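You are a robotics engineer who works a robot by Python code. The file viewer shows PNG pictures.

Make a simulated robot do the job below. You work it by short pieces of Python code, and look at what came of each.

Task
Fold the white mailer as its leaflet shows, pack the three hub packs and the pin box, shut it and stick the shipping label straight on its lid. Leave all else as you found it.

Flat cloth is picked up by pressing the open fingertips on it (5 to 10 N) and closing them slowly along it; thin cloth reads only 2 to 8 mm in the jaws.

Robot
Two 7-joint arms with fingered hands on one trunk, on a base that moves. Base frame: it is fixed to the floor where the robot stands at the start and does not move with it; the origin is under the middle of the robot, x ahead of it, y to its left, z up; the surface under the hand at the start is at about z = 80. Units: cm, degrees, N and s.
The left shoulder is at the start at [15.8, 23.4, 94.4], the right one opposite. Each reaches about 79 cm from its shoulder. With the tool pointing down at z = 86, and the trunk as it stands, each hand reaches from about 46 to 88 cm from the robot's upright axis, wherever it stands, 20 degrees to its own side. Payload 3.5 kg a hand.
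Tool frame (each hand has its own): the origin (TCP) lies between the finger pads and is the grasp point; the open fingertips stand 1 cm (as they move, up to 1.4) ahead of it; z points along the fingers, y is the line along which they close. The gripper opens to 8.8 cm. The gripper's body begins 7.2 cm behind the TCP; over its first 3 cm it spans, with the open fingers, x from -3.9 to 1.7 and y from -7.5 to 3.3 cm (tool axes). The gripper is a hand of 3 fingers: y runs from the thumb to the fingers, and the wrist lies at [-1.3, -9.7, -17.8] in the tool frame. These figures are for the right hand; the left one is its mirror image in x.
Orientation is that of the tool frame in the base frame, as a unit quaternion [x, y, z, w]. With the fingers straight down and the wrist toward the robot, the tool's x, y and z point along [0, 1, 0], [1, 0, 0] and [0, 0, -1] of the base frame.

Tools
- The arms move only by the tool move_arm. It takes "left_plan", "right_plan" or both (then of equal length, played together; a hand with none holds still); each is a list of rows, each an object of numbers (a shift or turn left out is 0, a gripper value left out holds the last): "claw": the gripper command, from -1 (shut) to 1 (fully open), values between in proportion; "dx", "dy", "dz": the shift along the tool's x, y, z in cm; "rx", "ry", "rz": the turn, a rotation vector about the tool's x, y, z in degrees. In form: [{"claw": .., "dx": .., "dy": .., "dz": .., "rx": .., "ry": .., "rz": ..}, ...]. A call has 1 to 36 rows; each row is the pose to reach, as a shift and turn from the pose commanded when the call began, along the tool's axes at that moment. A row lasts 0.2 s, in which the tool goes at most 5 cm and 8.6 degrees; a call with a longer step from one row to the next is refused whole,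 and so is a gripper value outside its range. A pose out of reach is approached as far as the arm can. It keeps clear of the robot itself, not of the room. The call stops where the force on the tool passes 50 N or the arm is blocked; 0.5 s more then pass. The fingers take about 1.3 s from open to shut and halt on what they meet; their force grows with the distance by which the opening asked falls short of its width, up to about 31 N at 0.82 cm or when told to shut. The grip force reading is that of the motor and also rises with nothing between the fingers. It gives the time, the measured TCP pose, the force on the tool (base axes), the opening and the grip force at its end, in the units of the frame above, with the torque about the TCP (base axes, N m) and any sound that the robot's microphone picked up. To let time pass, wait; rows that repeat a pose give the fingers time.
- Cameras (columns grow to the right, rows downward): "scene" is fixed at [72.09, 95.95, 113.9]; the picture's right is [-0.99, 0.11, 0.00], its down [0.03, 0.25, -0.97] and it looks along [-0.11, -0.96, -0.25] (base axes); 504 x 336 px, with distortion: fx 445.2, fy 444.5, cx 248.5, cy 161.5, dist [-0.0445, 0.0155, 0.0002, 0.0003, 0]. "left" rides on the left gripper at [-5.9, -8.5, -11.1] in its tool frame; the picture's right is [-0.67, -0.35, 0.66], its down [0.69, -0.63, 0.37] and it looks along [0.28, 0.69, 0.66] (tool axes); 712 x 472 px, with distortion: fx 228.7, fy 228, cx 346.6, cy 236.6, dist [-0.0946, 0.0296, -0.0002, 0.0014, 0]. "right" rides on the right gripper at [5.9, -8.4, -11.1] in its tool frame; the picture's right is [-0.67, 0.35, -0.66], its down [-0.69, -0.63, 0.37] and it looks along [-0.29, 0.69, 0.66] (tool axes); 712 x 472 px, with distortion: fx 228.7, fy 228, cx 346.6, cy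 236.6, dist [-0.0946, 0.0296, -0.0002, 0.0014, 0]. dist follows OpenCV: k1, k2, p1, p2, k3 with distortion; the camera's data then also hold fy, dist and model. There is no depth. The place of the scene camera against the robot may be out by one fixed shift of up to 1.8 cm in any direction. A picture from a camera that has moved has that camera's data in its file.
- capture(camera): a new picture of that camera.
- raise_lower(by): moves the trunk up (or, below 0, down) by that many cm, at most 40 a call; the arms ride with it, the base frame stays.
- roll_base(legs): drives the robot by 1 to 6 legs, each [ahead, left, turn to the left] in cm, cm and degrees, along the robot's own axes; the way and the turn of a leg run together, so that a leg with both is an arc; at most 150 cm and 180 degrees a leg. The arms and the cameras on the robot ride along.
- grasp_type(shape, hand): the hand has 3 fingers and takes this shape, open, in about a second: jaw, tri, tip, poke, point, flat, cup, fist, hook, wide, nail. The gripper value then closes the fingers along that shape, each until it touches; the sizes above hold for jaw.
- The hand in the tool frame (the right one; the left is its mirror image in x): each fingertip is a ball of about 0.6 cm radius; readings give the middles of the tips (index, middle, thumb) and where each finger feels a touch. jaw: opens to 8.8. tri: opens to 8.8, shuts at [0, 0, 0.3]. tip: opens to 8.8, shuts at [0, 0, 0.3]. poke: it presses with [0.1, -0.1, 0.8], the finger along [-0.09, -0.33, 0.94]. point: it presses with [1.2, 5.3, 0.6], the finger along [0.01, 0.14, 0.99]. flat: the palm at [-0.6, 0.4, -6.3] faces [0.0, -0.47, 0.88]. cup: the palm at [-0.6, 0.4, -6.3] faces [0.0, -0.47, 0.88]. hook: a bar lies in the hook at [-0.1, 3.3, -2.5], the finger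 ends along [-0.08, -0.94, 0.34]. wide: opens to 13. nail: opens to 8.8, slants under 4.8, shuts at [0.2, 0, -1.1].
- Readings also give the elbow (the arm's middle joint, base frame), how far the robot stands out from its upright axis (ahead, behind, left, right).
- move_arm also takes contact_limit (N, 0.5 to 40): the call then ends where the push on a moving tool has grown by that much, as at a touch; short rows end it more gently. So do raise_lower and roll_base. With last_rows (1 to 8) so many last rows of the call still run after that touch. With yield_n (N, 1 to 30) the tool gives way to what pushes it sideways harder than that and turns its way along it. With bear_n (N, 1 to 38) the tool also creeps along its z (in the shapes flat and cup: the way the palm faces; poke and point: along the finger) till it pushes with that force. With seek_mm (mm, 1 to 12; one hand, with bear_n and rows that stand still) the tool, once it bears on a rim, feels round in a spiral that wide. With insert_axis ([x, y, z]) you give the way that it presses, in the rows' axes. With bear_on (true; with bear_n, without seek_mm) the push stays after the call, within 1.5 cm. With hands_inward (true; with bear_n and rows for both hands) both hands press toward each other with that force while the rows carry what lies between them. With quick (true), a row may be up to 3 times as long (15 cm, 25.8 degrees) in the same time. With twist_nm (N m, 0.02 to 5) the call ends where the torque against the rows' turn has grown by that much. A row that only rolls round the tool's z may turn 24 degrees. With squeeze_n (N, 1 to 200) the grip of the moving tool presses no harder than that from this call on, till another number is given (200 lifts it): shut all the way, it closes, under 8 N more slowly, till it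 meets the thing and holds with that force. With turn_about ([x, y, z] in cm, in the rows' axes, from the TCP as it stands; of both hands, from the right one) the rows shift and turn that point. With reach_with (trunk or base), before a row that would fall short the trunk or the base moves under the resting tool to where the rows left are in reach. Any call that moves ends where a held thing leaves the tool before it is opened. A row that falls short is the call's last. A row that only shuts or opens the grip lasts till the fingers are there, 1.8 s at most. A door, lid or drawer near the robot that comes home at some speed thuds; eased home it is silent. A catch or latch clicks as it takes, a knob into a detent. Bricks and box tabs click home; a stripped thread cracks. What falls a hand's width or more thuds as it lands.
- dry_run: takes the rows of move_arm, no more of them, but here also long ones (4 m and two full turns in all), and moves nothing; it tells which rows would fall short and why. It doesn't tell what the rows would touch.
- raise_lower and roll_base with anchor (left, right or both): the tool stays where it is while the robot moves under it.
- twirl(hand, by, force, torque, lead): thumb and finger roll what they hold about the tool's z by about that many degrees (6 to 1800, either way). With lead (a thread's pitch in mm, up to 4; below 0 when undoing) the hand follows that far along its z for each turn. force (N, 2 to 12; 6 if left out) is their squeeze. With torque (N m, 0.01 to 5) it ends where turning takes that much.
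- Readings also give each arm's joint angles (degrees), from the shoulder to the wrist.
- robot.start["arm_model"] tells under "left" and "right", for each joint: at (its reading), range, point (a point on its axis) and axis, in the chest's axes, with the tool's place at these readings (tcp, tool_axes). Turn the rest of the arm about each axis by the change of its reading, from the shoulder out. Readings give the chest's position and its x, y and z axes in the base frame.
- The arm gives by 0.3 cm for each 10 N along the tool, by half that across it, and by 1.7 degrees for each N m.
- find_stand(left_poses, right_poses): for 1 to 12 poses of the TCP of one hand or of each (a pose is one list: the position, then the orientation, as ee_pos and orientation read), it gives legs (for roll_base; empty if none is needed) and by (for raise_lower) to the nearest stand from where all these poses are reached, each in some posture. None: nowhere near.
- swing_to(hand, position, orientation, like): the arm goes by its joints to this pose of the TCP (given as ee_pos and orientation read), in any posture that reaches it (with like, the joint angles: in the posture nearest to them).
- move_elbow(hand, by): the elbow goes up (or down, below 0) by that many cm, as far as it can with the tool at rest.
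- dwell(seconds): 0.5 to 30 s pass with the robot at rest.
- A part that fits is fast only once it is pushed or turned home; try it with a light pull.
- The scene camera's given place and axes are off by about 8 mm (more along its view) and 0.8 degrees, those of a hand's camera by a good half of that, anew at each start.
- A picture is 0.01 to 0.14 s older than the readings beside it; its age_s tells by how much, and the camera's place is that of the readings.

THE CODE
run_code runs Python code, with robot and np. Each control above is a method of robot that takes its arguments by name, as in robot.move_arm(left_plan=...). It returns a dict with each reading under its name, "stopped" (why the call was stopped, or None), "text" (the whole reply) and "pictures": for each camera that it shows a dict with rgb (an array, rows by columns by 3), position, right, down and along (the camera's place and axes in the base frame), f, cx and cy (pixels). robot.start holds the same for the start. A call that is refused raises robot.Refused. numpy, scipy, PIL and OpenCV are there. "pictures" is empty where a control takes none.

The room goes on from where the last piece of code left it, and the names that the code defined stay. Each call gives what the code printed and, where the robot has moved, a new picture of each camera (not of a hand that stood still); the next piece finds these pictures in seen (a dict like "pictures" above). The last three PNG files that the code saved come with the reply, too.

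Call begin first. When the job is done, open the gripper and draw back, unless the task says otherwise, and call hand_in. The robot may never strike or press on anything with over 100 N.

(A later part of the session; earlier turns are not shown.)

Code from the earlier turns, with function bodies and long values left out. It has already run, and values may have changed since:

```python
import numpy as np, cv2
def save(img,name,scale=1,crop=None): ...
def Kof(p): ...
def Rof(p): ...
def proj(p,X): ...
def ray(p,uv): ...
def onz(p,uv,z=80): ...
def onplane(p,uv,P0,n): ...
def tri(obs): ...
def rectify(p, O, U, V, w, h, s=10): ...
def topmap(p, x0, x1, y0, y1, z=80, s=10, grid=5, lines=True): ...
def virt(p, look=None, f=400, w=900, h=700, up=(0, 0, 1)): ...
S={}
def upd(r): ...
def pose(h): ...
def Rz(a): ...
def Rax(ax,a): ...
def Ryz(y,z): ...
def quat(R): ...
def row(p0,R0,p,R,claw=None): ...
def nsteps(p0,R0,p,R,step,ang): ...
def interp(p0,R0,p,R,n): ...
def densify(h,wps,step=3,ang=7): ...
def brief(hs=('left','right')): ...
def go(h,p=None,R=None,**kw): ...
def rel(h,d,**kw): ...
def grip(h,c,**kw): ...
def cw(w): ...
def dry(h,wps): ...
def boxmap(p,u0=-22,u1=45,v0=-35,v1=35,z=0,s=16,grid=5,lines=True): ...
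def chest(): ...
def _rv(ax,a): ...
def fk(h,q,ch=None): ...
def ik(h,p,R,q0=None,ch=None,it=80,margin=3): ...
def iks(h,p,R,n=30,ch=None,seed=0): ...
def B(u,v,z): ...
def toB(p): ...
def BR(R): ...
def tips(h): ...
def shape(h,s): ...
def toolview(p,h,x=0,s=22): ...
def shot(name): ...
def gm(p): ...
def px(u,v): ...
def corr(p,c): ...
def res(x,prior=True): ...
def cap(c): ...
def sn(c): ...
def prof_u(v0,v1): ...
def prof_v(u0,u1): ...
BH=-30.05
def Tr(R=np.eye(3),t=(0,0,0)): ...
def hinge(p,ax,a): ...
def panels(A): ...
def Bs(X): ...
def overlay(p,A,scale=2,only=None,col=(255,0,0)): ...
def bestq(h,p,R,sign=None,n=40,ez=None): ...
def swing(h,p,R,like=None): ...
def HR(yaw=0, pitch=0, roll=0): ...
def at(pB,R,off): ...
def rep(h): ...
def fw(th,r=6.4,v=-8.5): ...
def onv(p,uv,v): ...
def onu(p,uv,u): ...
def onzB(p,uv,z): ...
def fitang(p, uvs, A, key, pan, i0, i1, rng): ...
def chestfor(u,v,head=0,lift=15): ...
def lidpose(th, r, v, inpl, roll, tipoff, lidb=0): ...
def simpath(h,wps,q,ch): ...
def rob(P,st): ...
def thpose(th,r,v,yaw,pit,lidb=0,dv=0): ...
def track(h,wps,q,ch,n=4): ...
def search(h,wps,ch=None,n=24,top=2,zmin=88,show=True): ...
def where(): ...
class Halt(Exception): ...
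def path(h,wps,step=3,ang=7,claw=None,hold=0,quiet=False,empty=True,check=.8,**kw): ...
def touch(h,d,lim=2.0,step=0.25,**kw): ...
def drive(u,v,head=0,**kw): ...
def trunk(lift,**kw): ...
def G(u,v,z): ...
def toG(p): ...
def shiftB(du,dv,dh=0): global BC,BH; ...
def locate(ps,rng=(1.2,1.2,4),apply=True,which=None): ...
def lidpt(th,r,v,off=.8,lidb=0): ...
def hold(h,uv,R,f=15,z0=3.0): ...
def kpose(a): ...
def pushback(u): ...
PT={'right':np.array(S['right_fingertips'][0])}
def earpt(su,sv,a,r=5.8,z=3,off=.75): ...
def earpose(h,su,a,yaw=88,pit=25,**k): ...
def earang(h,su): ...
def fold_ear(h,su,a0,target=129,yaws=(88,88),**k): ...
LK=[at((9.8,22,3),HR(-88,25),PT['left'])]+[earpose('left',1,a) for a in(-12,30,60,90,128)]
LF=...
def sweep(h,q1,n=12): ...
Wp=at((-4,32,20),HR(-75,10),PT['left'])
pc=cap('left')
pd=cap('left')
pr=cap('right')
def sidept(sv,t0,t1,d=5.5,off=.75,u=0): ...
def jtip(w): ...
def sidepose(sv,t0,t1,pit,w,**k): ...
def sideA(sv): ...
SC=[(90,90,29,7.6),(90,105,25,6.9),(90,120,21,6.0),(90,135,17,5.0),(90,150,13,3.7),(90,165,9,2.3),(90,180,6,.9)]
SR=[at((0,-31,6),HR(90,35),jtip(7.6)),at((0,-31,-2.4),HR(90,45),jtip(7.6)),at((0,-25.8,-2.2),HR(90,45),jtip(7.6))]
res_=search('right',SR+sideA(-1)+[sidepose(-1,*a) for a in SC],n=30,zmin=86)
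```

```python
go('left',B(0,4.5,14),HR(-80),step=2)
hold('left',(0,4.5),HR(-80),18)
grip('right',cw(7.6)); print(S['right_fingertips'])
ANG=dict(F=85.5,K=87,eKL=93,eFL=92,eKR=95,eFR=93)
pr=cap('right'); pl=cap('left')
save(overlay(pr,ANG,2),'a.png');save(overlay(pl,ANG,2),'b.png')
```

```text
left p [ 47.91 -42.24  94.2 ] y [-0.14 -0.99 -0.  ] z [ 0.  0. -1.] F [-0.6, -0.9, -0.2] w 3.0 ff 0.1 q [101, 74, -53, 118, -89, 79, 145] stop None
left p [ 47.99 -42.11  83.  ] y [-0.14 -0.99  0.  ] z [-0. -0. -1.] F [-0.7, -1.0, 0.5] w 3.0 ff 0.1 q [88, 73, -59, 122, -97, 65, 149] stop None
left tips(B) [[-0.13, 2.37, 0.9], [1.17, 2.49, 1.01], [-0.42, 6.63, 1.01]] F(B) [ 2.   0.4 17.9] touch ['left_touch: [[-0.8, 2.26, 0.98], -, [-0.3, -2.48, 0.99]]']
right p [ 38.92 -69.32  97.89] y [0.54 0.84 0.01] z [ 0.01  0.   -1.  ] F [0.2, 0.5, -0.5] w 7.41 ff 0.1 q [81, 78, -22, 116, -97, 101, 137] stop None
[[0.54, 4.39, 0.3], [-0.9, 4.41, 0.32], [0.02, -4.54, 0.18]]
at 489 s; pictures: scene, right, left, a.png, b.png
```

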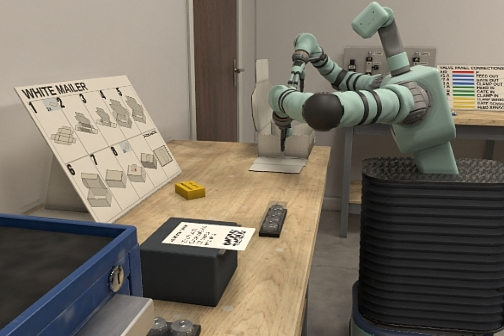

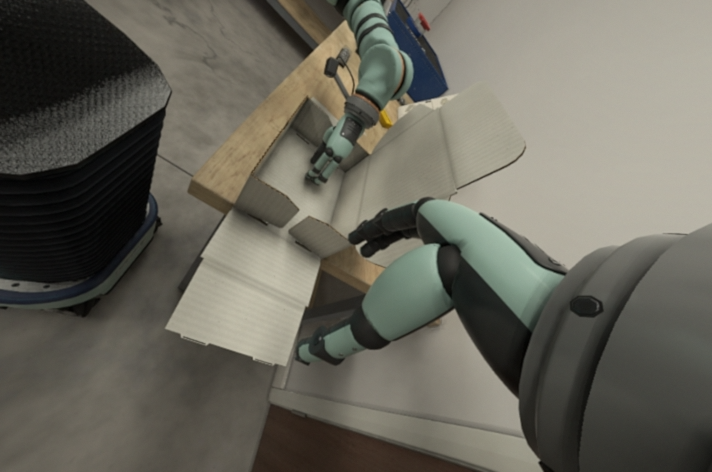

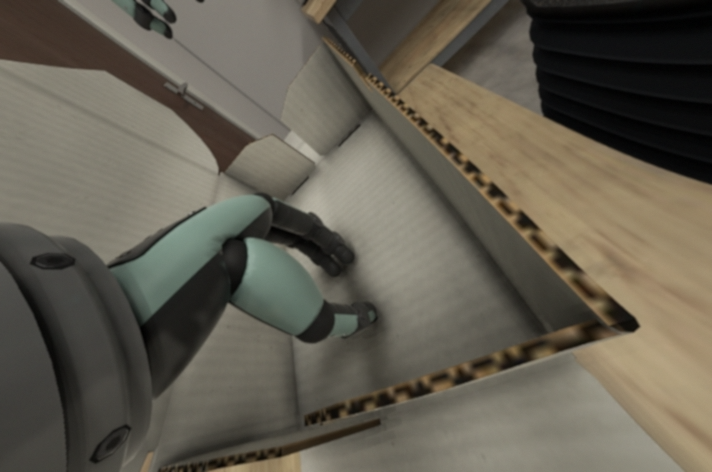

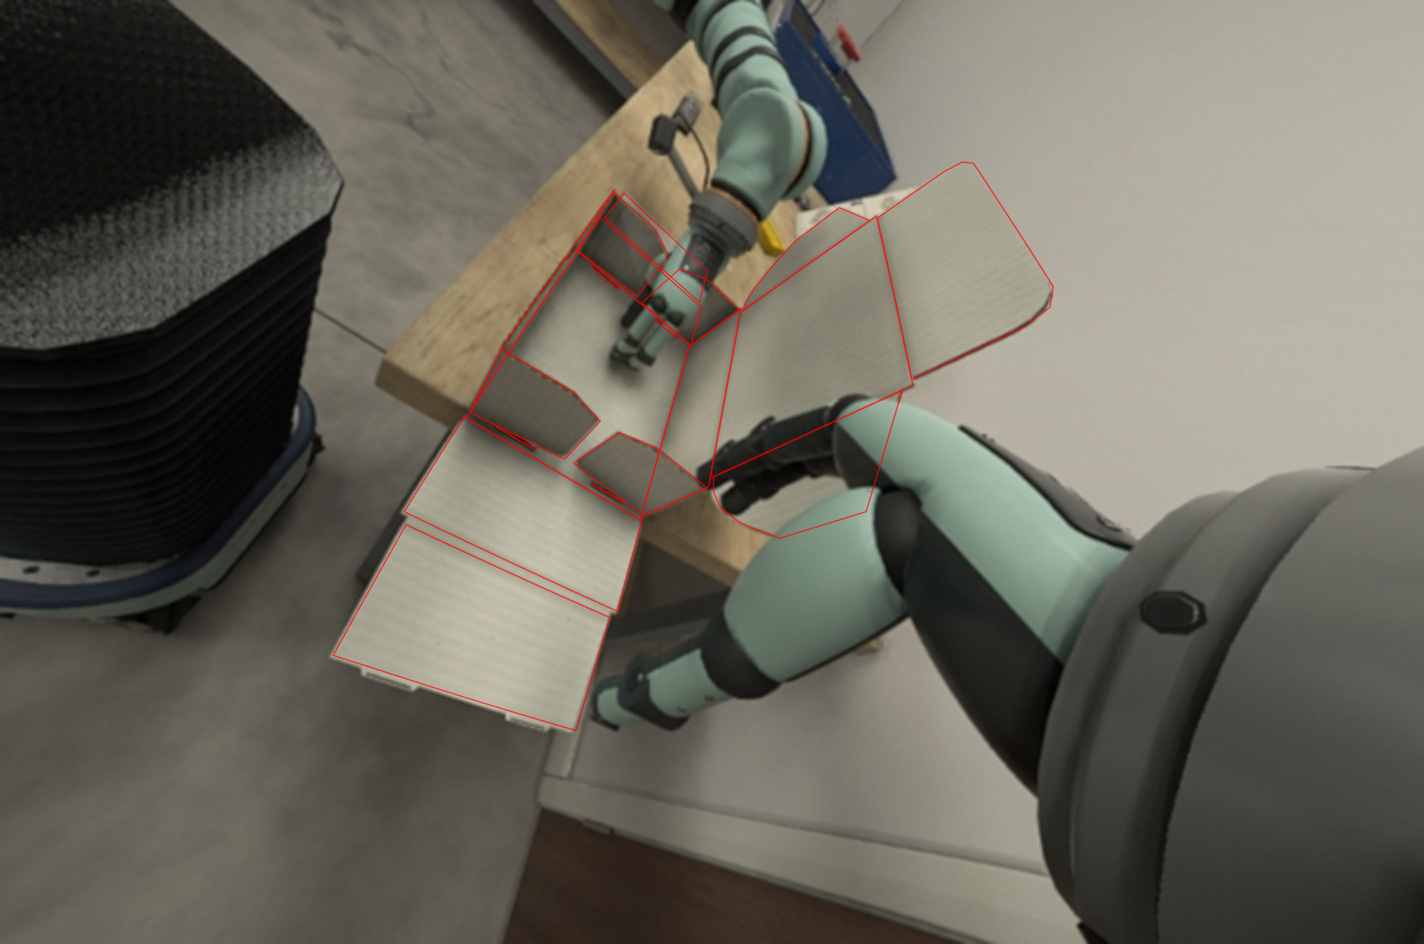

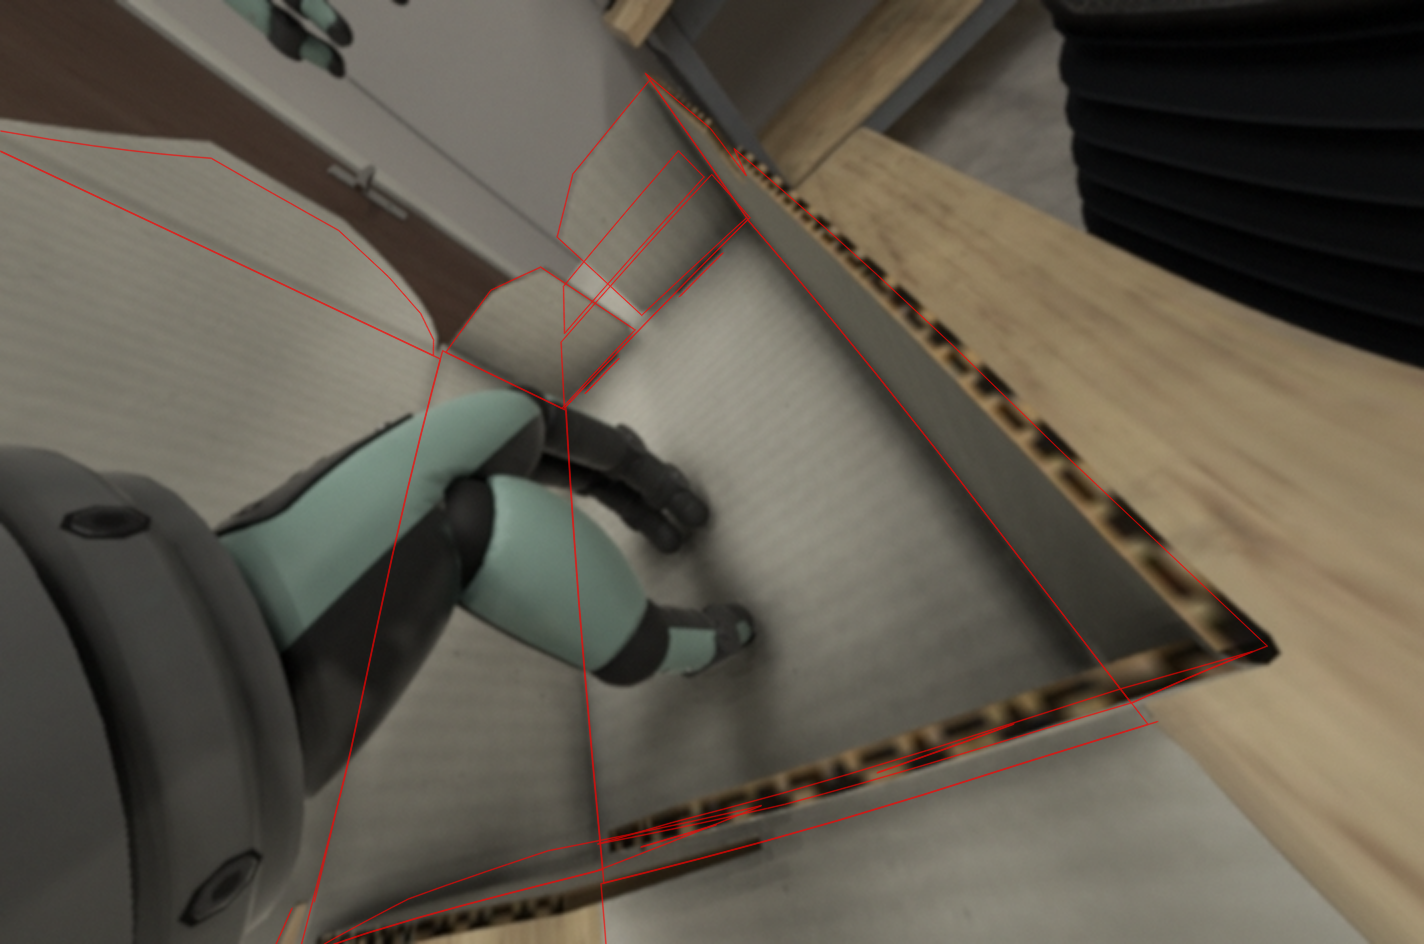

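```python
path('right',SR[:2],step=2)
path('right',SR[2:],step=.8,contact_limit=5); rep('right')
A_=sideA(-1)
path('right',A_[:4],step=.6,ang=3,hold=2,quiet=True); rep('right');rep('left')
p1=cap('right')
path('right',A_[4:7],step=.6,ang=3,hold=2,quiet=True); rep('right');rep('left')
p2=cap('right');p3=cap('left')
save(overlay(p1,{**ANG,'sR':45,'rR':25},1.6),'a.png');save(overlay(p2,{**ANG,'sR':90,'rR':25},1.6),'b.png');save(overlay(p3,{**ANG,'sR':90,'rR':25},1.6),'c.png')
```

```text
right p [ 36.08 -79.32  74.93] y [0.22 0.68 0.7 ] z [ 0.21  0.67 -0.71] F [0.2, -0.1, 0.2] w 7.41 ff 0.1 q [26, 59, -3, 86, -71, 100, 60] stop None
right p [ 37.35 -74.05  74.65] y [0.22 0.67 0.71] z [ 0.22  0.68 -0.7 ] F [-0.4, 0.6, -0.5] w 7.41 ff 0.0 q [26, 54, -4, 95, -73, 91, 69] stop None
right tips(B) [[-0.75, -25.72, -2.44], [0.69, -25.7, -2.44], [-0.25, -32.09, -8.7]] F(B) [-0.6  0.4 -0.5] touch []
right tips(B) [[-0.33, -20.24, 11.09], [1.26, -20.17, 11.17], [0.18, -26.66, 4.88]] F(B) [ 0.2 -1.   0. ] touch ['right_touch: [-, [-1.04, 5.79, -0.71], -]']
left tips(B) [[-0.21, 2.74, 1.09], [1.21, 2.71, 0.99], [-0.39, 6.45, 1.07]] F(B) [ 0.3  0.5 17.2] touch ['left_touch: [[-0.71, 1.64, 1.03], -, [-0.34, -2.3, 0.98]]']
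right tips(B) [[-0.64, -9.84, 14.15], [0.79, -9.97, 14.02], [-0.1, -17.05, 8.61]] F(B) [-0.4 -1.8  0.9] touch ['right_touch: [-, [-0.7, 4.55, 1.0], -]']
left tips(B) [[-0.21, 2.74, 1.1], [1.21, 2.71, 1.0], [-0.39, 6.45, 1.08]] F(B) [ 0.4  0.8 17.7] touch ['left_touch: [[-0.88, 1.73, 0.98], -, [-0.37, -2.26, 1.0]]']
at 507 s; pictures: scene, right, left, a.png, b.png, c.png
```

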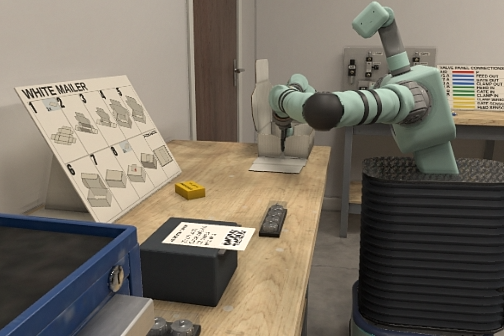

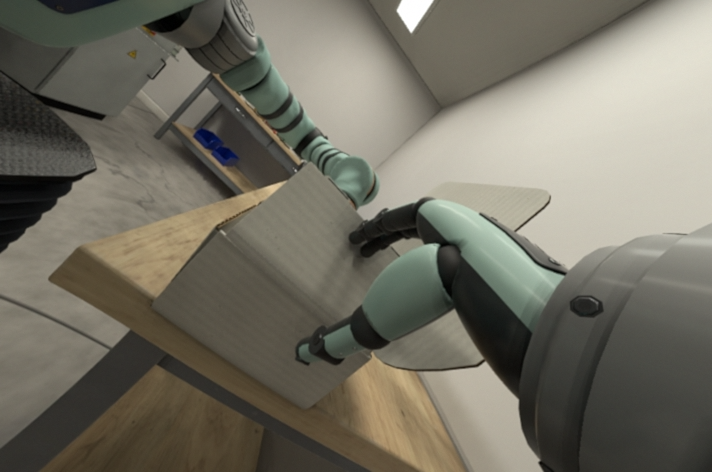

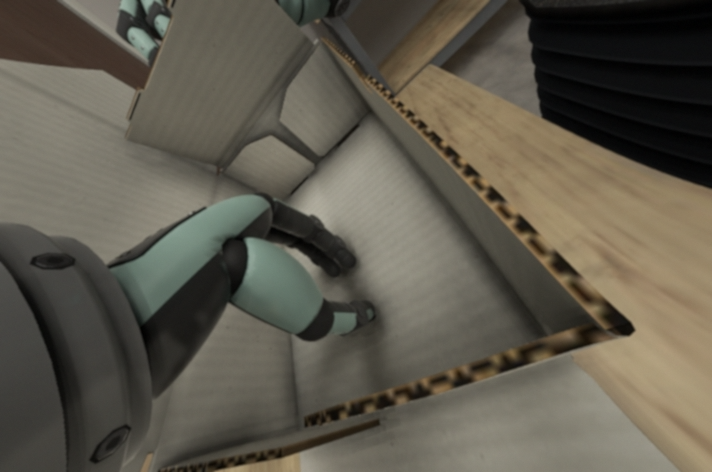

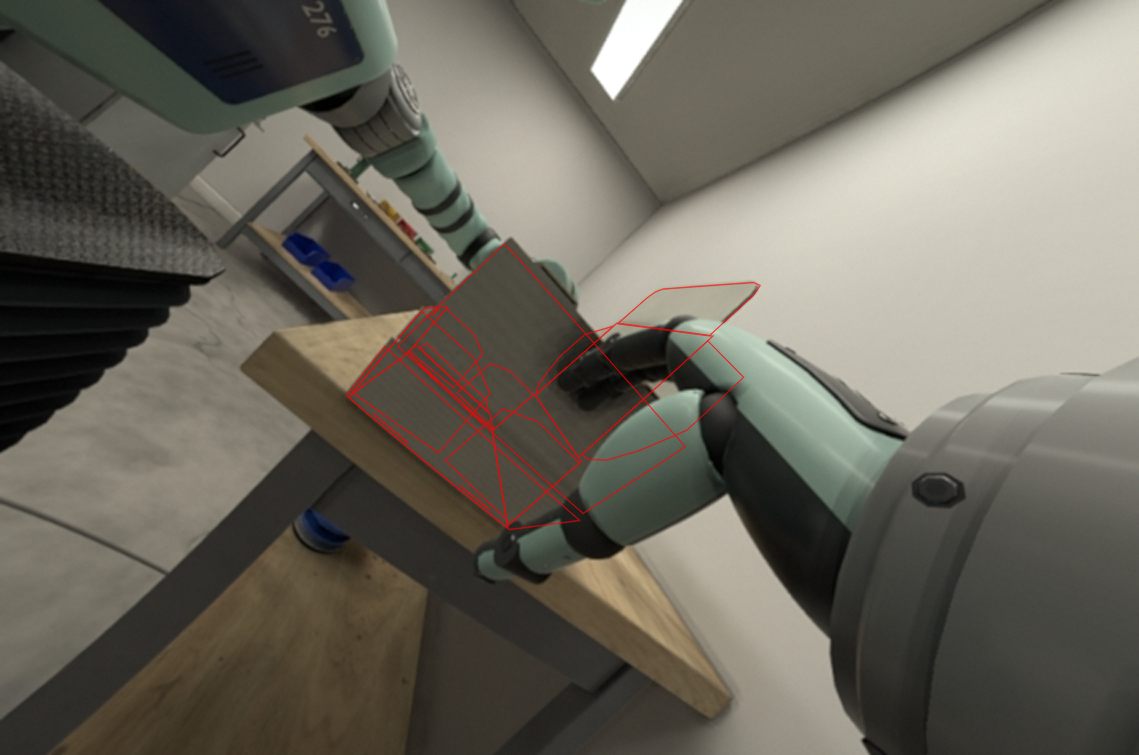

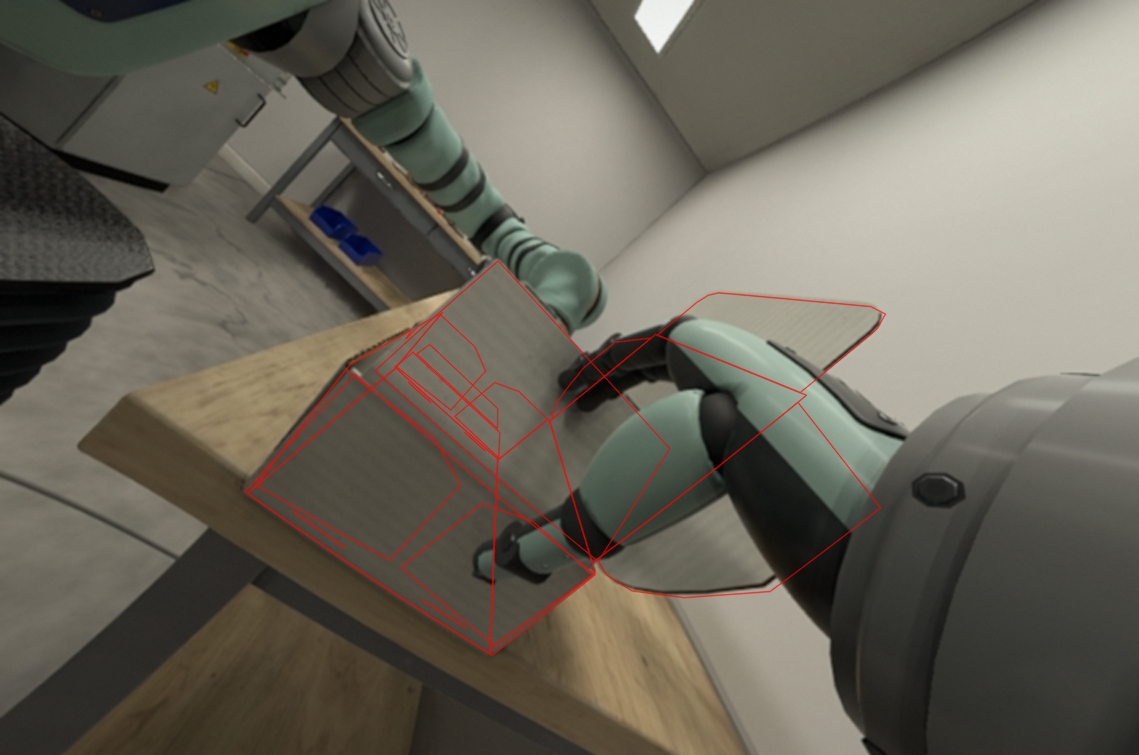

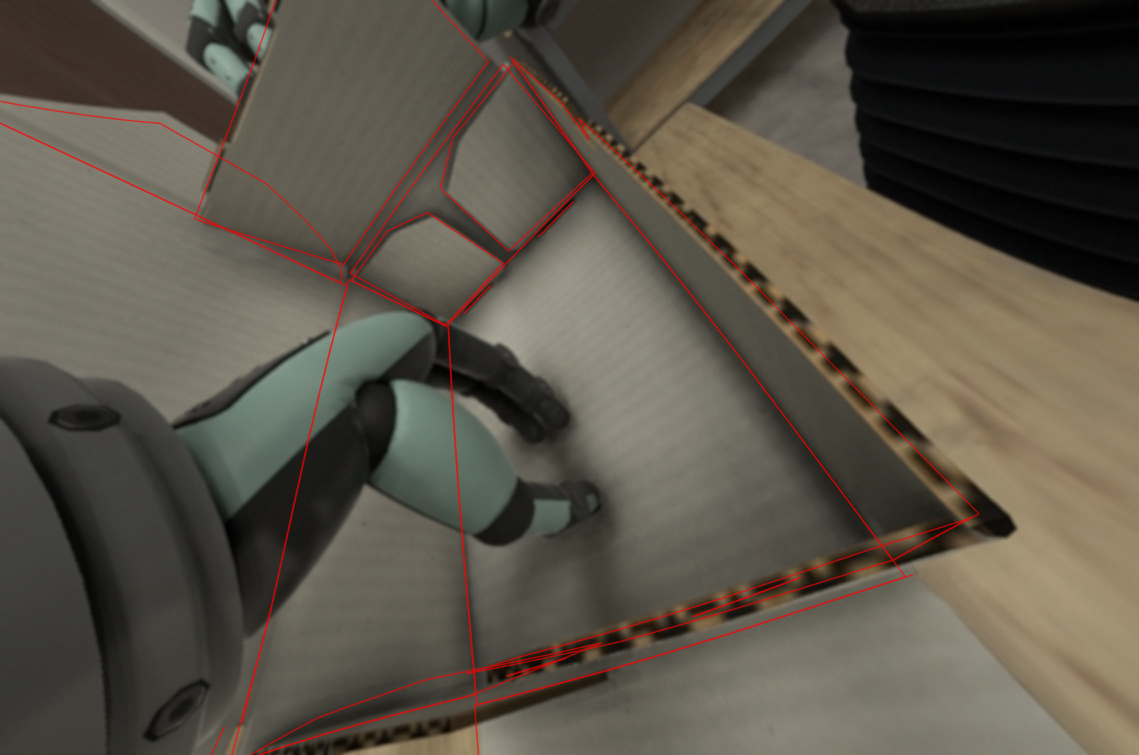

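```python
def pathc(h,wps,w0,step=.5,ang=3,hold=2,**kw):
    # wps: (p,R,width)
    p0,R0=pose(h); ps=[];a,b,w=p0,R0,w0
    for p,R,w1 in wps:
        n=max(nsteps(a,b,p,R,step,ang),int(np.ceil(abs(w1-w)/.4)))
        ps+=[(pp,RR,w+(w1-w)*(i+1)/n) for i,(pp,RR) in enumerate(interp(a,b,p,R,n))]; a,b,w=p,R,w1
    ps+=[ps[-1]]*hold; assert len(ps)<=36,len(ps)
    r=upd(robot.move_arm(**{h+'_plan':[row(p0,R0,p,R,cw(w)) for p,R,w in ps]},**kw))
    if r['stopped']: print('STOP',r['stopped'])
    return r
def snd(): return [l for l in S['text'].split('\n') if any(k in l.lower() for k in('sound','click','heard','thud','crack'))]
path('right',A_[7:],step=.5,ang=3,hold=2,quiet=True); rep('right');rep('left')
p1=cap('left')
pathc('right',[(*sidepose(-1,*a),a[3]) for a in SC[1:3]],7.6); rep('right');rep('left');print(snd())
p2=cap('right');p3=cap('left')
save(overlay(p1,{**ANG,'sR':90,'rR':90},1.6),'a.png');save(overlay(p2,{**ANG,'sR':90,'rR':120},1.6),'b.png');save(overlay(p3,{**ANG,'sR':90,'rR':120},1.6),'c.png')
```

```text
right tips(B) [[-0.47, -5.69, 8.93], [0.92, -5.68, 9.01], [-0.02, -13.61, 4.83]] F(B) [ 0.2 -1.4  1.2] touch ['right_touch: [[0.45, 4.22, 0.78], [-0.92, 4.35, 0.86], -]']
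left tips(B) [[-0.22, 2.76, 1.1], [1.21, 2.73, 1.0], [-0.39, 6.45, 1.12]] F(B) [-1.   0.1 18.5] touch ['left_touch: [[-0.81, 1.85, 1.02], -, [-0.31, -2.31, 1.07]]']
right tips(B) [[-0.52, -6.24, 6.11], [0.93, -6.31, 6.08], [-0.01, -12.5, 3.75]] F(B) [ 0.5 -1.8  3.3] touch ['right_touch: [[0.51, 3.08, 0.69], [-0.87, 3.06, 0.72], [-0.03, -2.7, 0.53]]']
left tips(B) [[-0.22, 2.76, 1.1], [1.21, 2.73, 1.0], [-0.39, 6.45, 1.12]] F(B) [ 0.   1.3 18.4] touch ['left_touch: [[-0.84, 1.75, 0.99], -, [-0.29, -2.29, 0.97]]']
[]
at 512 s; pictures: scene, right, a.png, b.png, c.png
```

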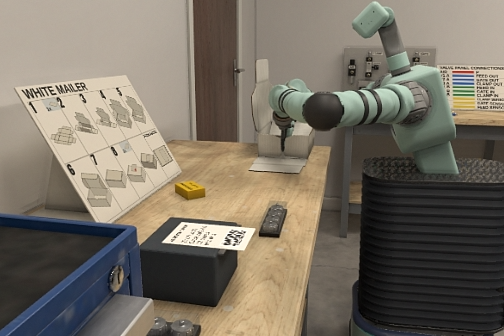

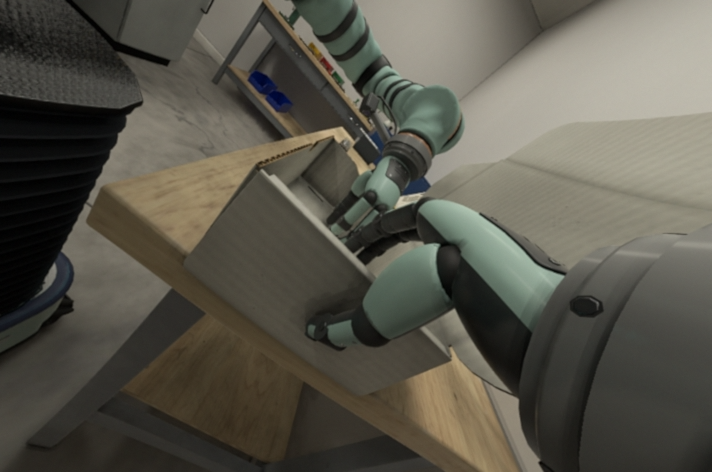

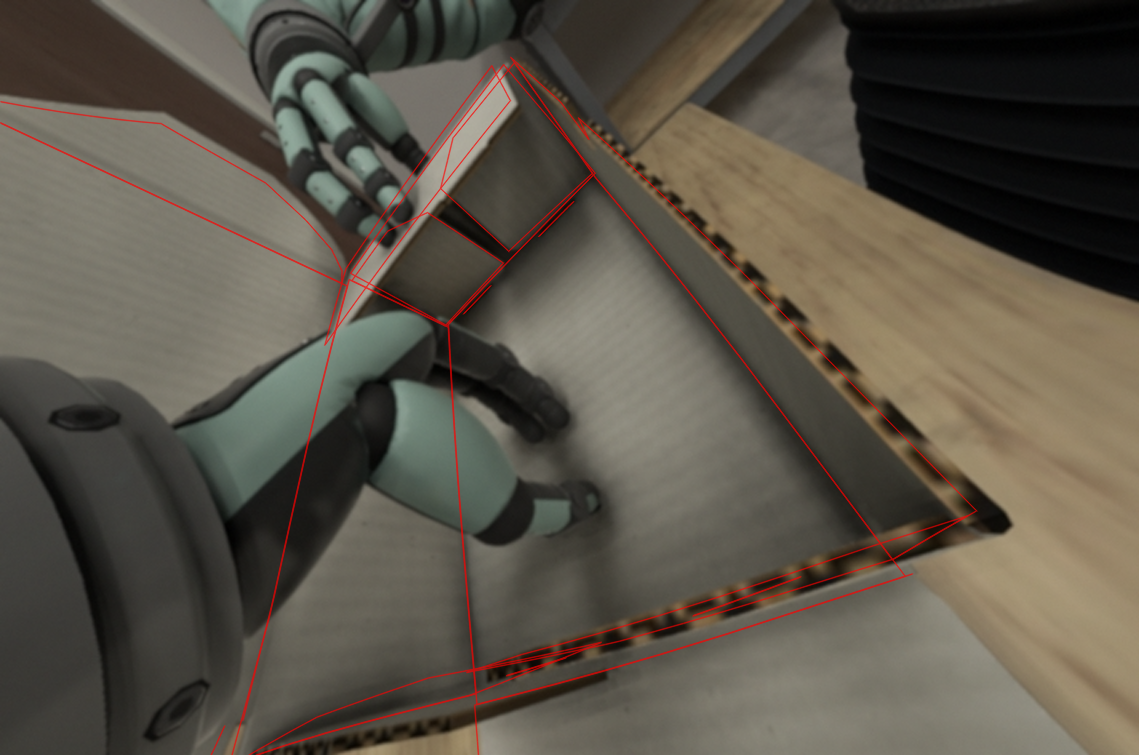

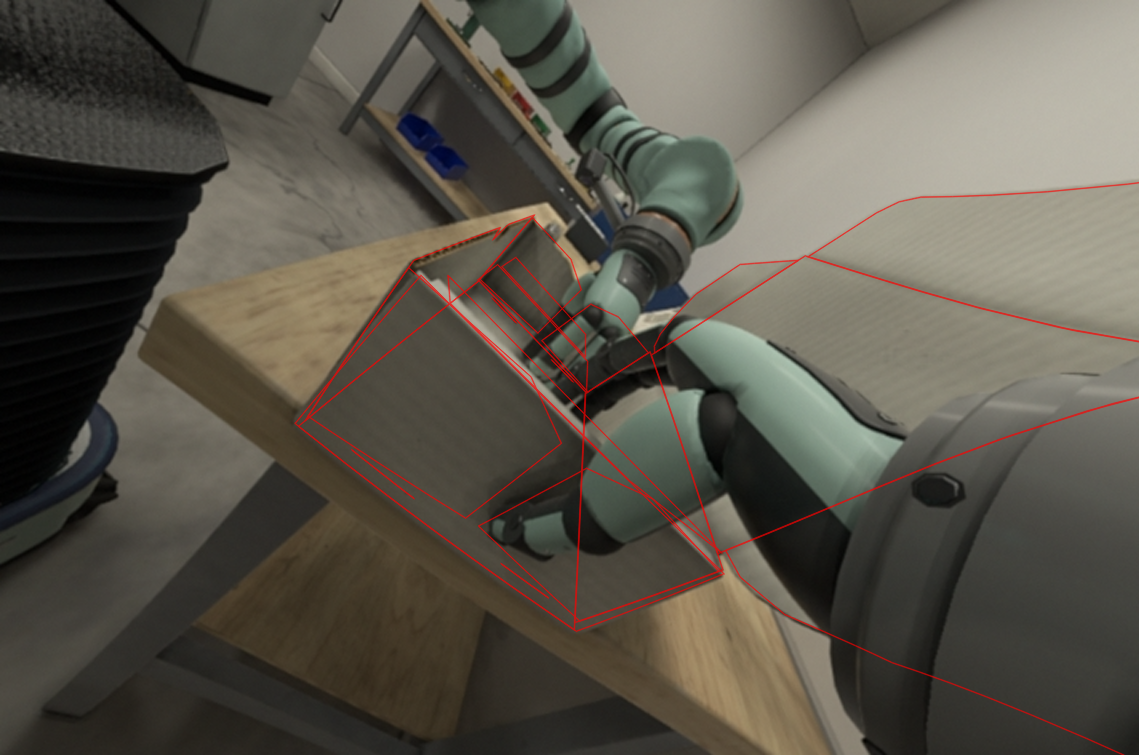

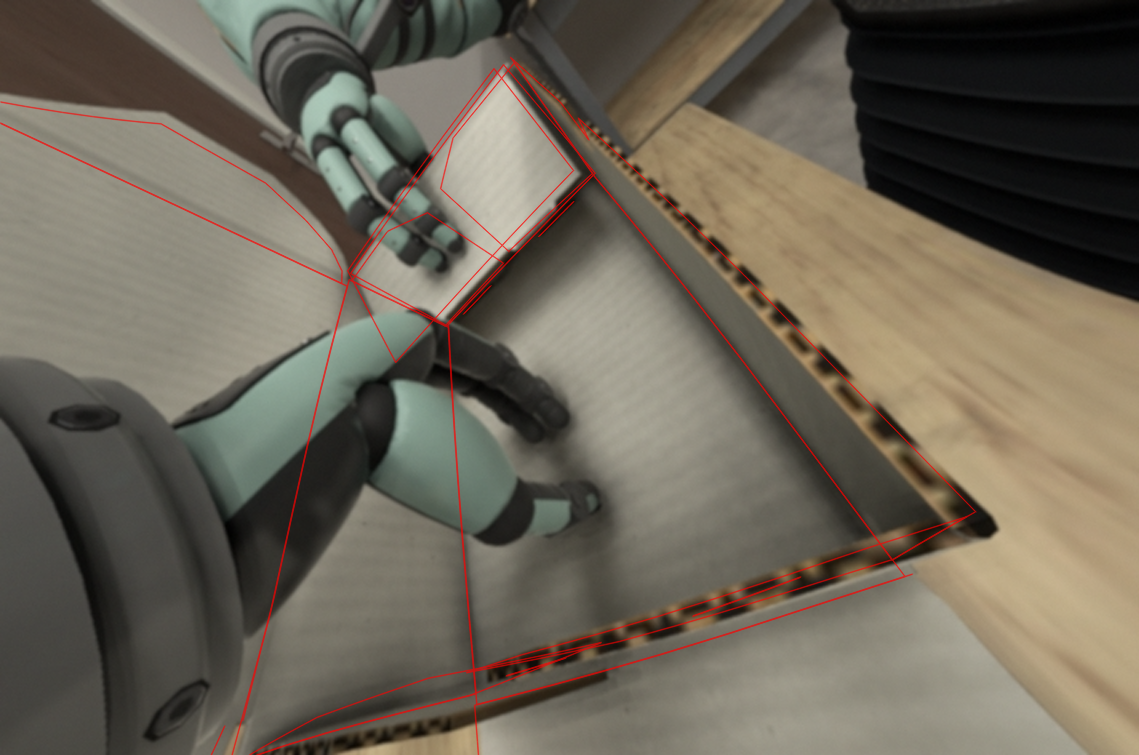

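```python
pathc('right',[(*sidepose(-1,*a),a[3]) for a in SC[3:5]],6.0); rep('right');print(snd(),S['right_width'],S['right_finger_force'])
p1=cap('left')
pathc('right',[(*sidepose(-1,*a),a[3]) for a in SC[5:]],3.7,hold=4); rep('right');print(snd(),S['right_width'],S['right_finger_force']); print(S['text'])
p2=cap('right');p3=cap('left')
save(overlay(p1,{**ANG,'sR':90,'rR':150},1.6),'a.png');save(p3['rgb'],'c.png',5,(180,20,420,240))
```

```text
right tips(B) [[-0.6, -8.19, 3.73], [0.92, -8.03, 3.61], [0.0, -12.56, 2.84]] F(B) [-0.9 -6.3  3.4] touch ['right_touch: [[0.42, 1.85, 0.37], [-0.92, 1.79, 0.34], [0.04, -1.78, 0.3]]']
[] 3.37 3.4
right tips(B) [[-0.59, -9.35, 2.92], [1.02, -9.25, 3.03], [0.01, -12.39, 2.66]] F(B) [ 1.   1.7 13.4] touch ['right_touch: [[0.59, 1.41, 0.31], [-0.93, 1.39, 0.34], [0.06, -1.14, 0.2]]']
[] 2.27 31.3
clock: 517.4
left_ee_pos: [47.76, -42.12, 81.22]
left_orientation: [0.998, -0.069, 0.002, 0.001]
left_wrist_force: [0.8, 1.0, 17.4]
left_mean force: [0.78, 0.54, 18.24]
left_still pressing with: 18
left_moment: [0.13, 0.07, -0.01]
left_width: 2.88
left_finger_force: 0.8
left_shape: jaw
left_fingertips: [[-0.49, 1.66, 0.19], [0.91, 1.94, 0.29], [-0.01, -2.03, 0.14]]
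left_touch: [[-0.86, 1.75, 1.02], -, [-0.29, -2.29, 0.99]]
left_joint angles: [85.8, 72.2, -60.3, 122.2, -99.3, 63.3, 148.9]
left_elbow: [45.68, -4.45, 99.25]
right_ee_pos: [43.17, -57.02, 82.97]
right_orientation: [0.154, 0.986, 0.057, 0.011]
right_wrist_force: [1.5, 1.3, 13.4]
right_mean force: [0.56, 1.79, 12.62]
right_moment: [0.22, -0.05, -0.02]
right_width: 2.27
right_finger_force: 31.3
right_shape: jaw
right_fingertips: [[0.67, 1.66, 0.24], [-0.94, 1.77, 0.15], [0.08, -1.39, 0.15]]
right_touch: [[0.59, 1.41, 0.31], [-0.93, 1.39, 0.34], [0.06, -1.14, 0.2]]
right_joint angles: [74.3, 56.8, -41.1, 117.1, -106.4, 77.7, 137.8]
right_elbow: [21.97, -88.69, 91.7]
right joints allow a turn about the tool's z of: [40.0, -330.0]
trunk travel left (down, up): [-8.8, 36.6]
robot x, y, heading: [-0.39, -38.0, -17.3]
stands out: [54.4, 24.9, 51.9, 49.0]
chest position: [6.67, -39.99, 99.62]
chest axes: [[0.8968, -0.2773, -0.3448], [0.2953, 0.9554, -0.0003], [0.3295, -0.1015, 0.9387]]
stops so far: 1, the hardest at 57 N
at 517 s; pictures: scene, right, a.png, c.png
```

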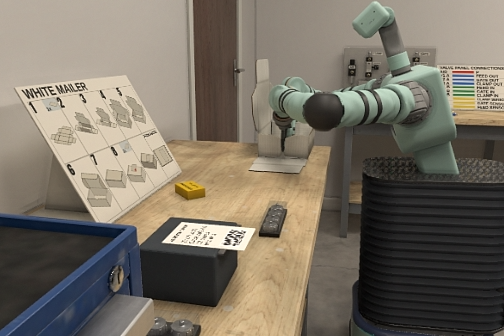

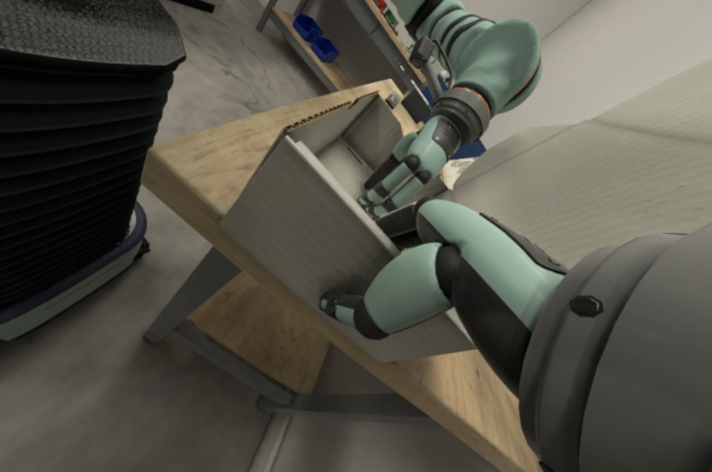

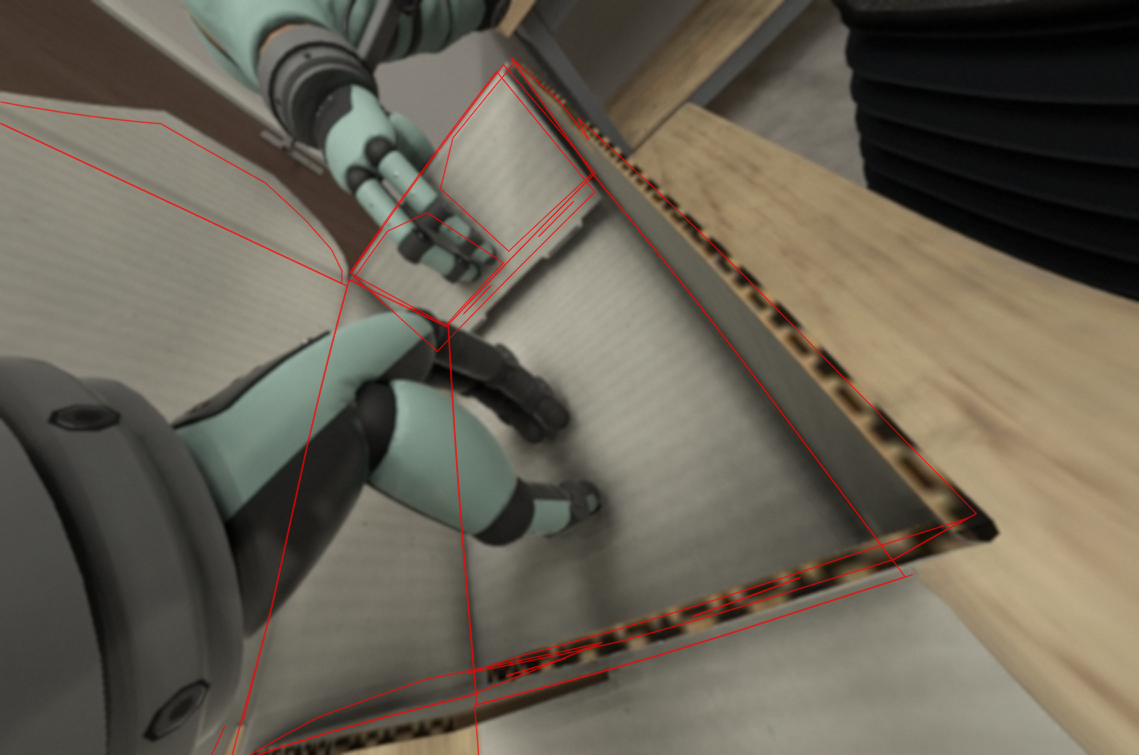

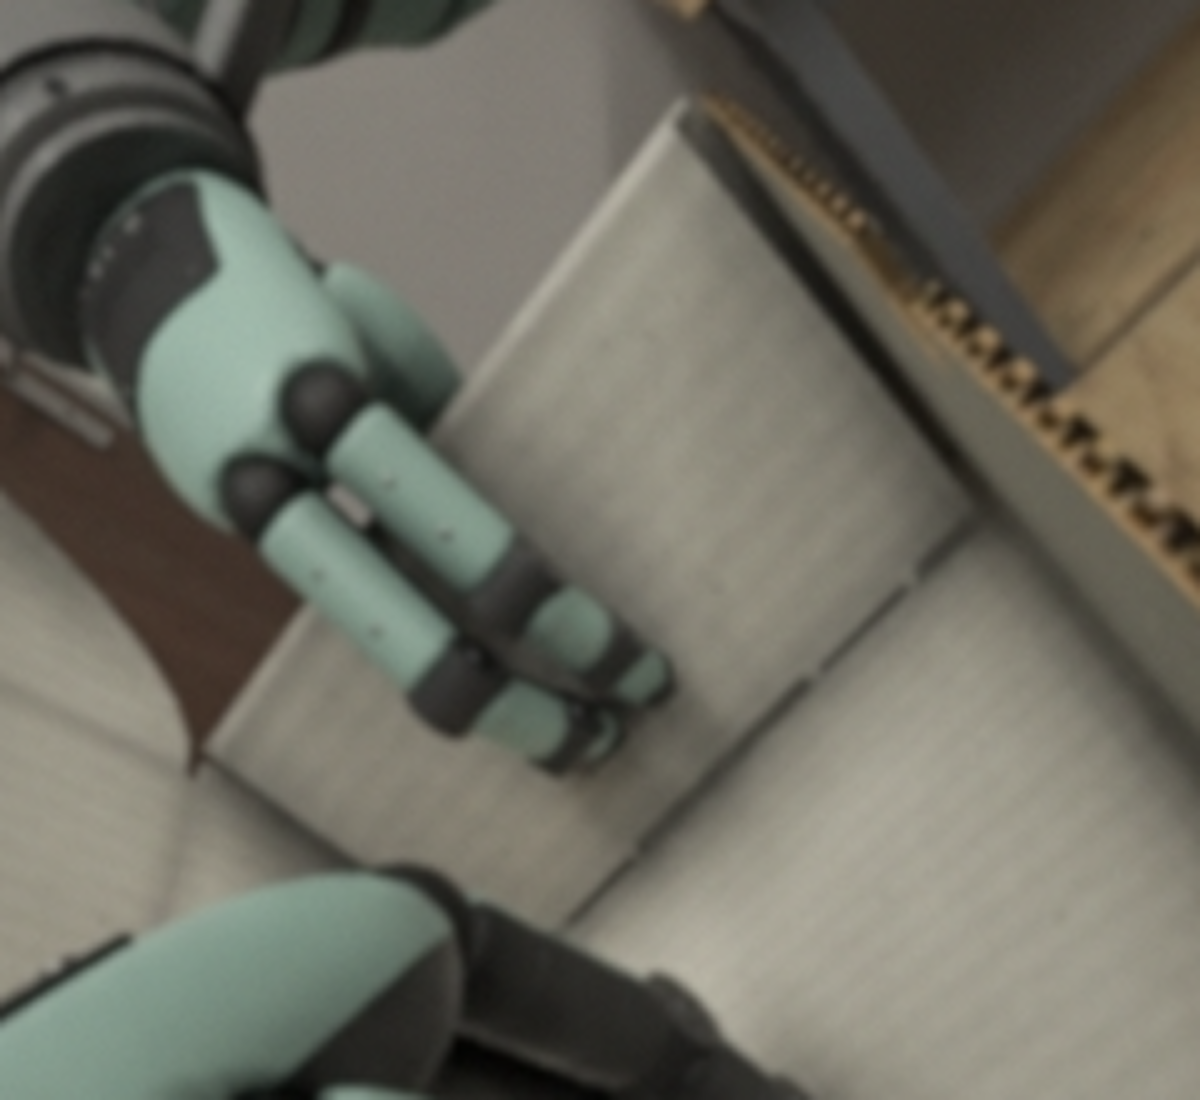

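```python
def nudge(h,d,claw=None,hold=4,**kw):
    # shift relative to the commanded pose, d in box axes
    R=pose(h)[1]; t=R.T@(Rz(BH)@np.asarray(d,float)); n=max(1,int(np.ceil(np.linalg.norm(d)/.2)))
    rows=[dict(dx=float(t[0]*i/n),dy=float(t[1]*i/n),dz=float(t[2]*i/n)) for i in range(1,n+1)]; rows+=[dict(rows[-1])]*hold
    if claw is not None: rows=[{**r_,'claw':float(claw)} for r_ in rows]
    r=upd(robot.move_arm(**{h+'_plan':rows},**kw)); rep(h); print('   w',S[h+'_width'],'ff',S[h+'_finger_force'],snd(),r['stopped']); return r
nudge('right',[0,0,.4])
nudge('right',[0,0,0],claw=-1)
p3=cap('left'); save(p3['rgb'],'c.png',10,(270,100,390,220))
save(pr['rgb'],'a.png',10,(160,310,300,380))
```

```text
right tips(B) [[-0.61, -9.4, 2.97], [1.0, -9.3, 3.08], [-0.01, -12.44, 2.71]] F(B) [0.9 4.2 5.7] touch ['right_touch: [[0.63, 1.35, 0.25], [-0.89, 1.42, 0.26], [0.11, -1.03, 0.33]]']
   w 2.25 ff 31.1 [] None
right tips(B) [[-0.52, -9.39, 2.98], [0.86, -9.29, 3.09], [-0.09, -12.39, 2.68]] F(B) [0.  1.9 4.1] touch ['right_touch: [[0.56, 1.28, 0.17], [-0.98, 1.29, 0.24], [0.1, -1.08, 0.08]]']
   w 2.22 ff 31.2 [] None
at 521 s; pictures: scene, c.png, a.png
```

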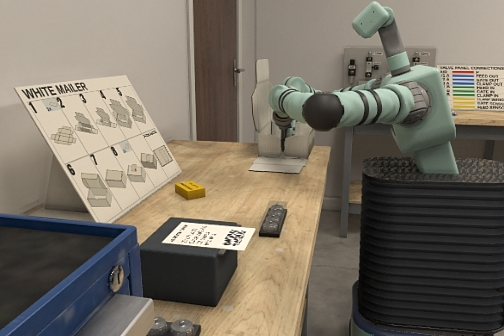

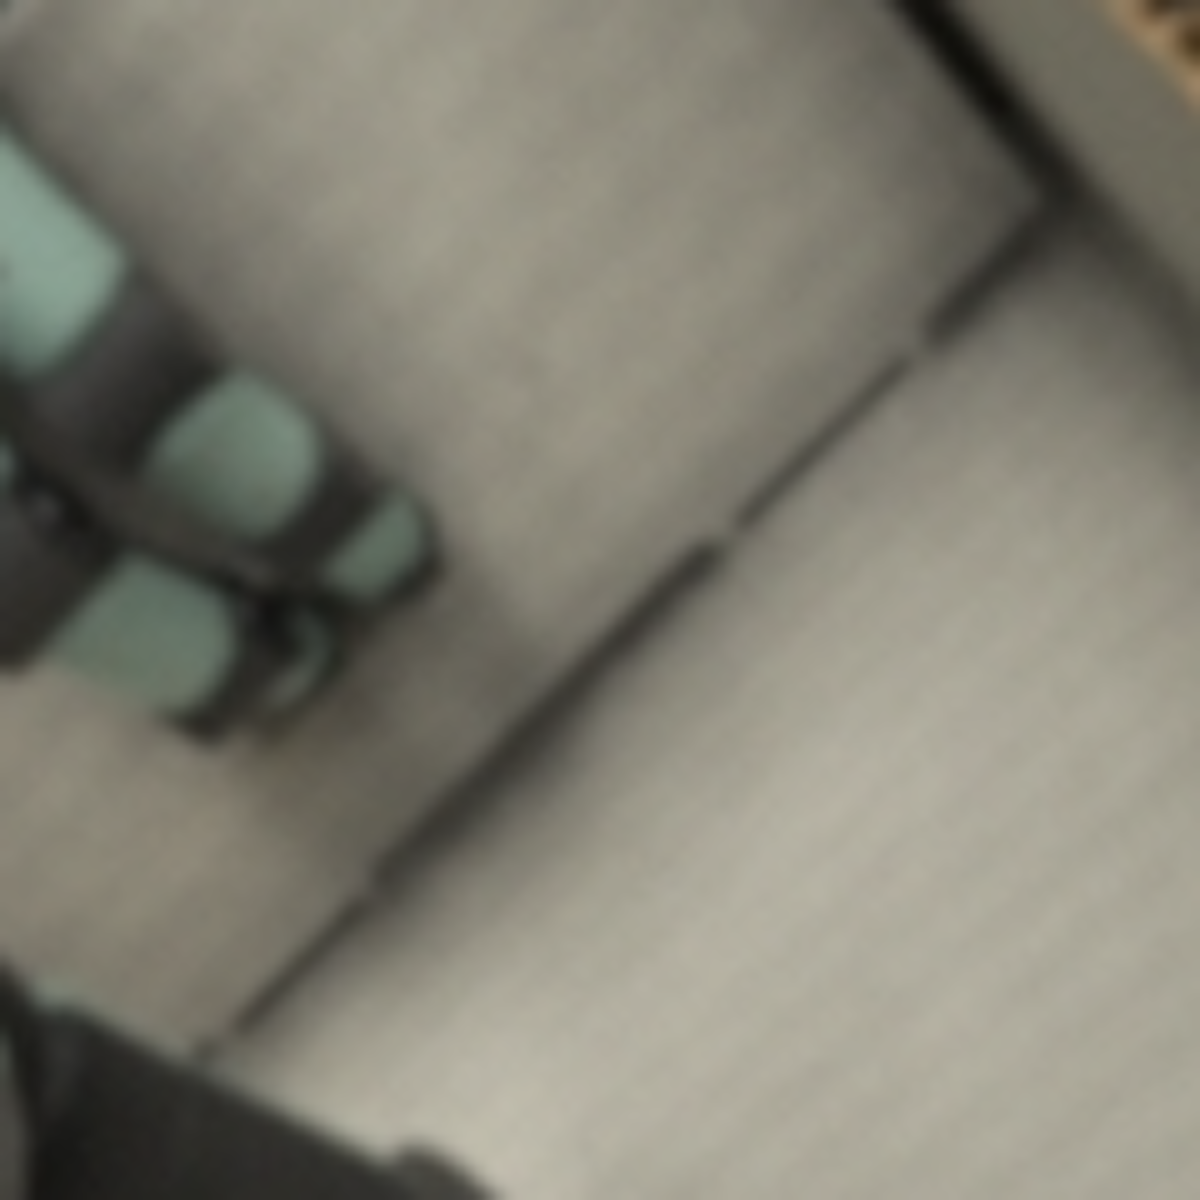

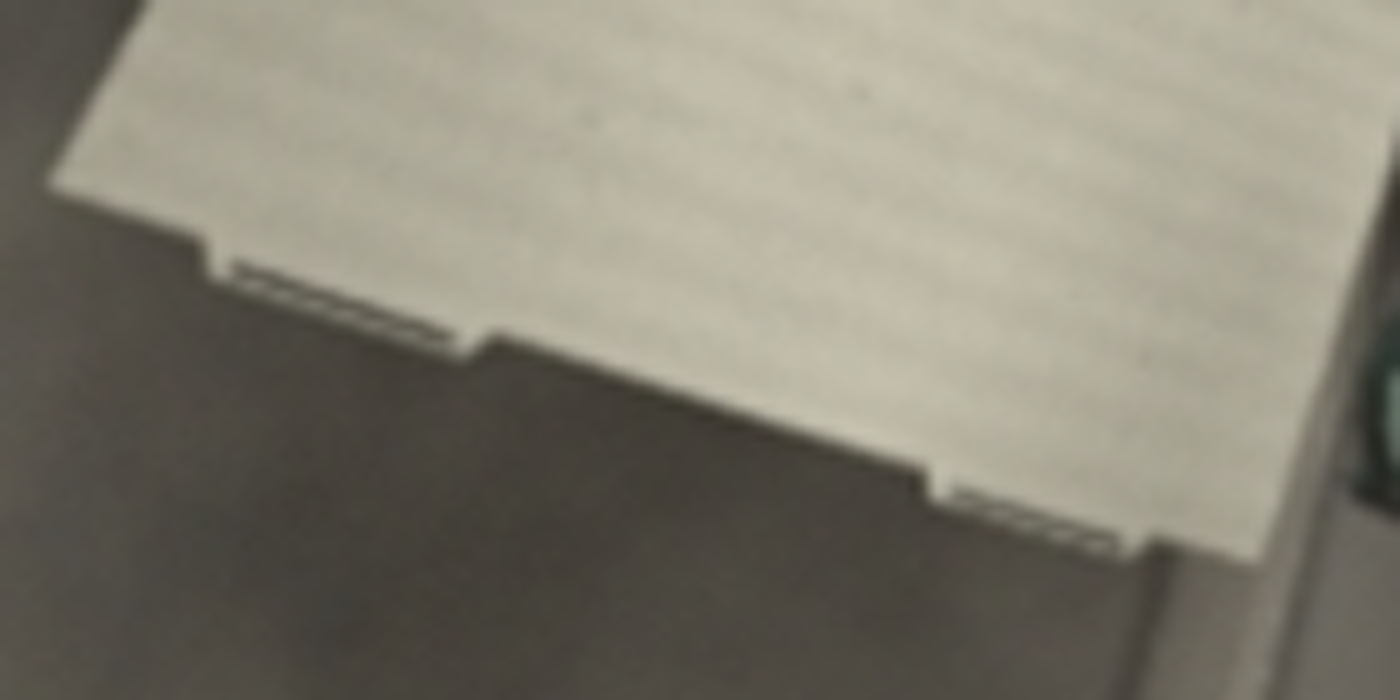

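```python
print(fitang(p3,np.array([(322,170),(338,155.5),(368,125.5)]),{**ANG,'sR':90},'rR','rR',1,2,(140,185)))
for uv in[(340,155),(364,132.5),(307.5,187.5)]: print(onzB(p3,uv,.22).round(2),onzB(p3,uv,.5).round(2))
p2=cap('right')
save(overlay(p3,{**ANG,'sR':90,'rR':166},5,only=['sR','rR','base','slotR1','slotR-1','F'])[100:1200,900:2100],'a.png')
save(overlay(p2,{**ANG,'sR':90,'rR':166},5,only=['sR','rR','F'])[400:1500,1000:2200],'b.png')
save(p2['rgb'],'c.png',10,(250,100,370,200))
```

```text
(np.float64(1.32263071073658), np.float64(154.5))
[-2.56 -9.27  0.22] [-2.68 -8.76  0.5 ]
[-5.76 -9.1   0.22] [-5.81 -8.6   0.5 ]
[ 2.52 -9.3   0.22] [ 2.27 -8.79  0.5 ]
at 521 s; pictures: a.png, b.png, c.png
```

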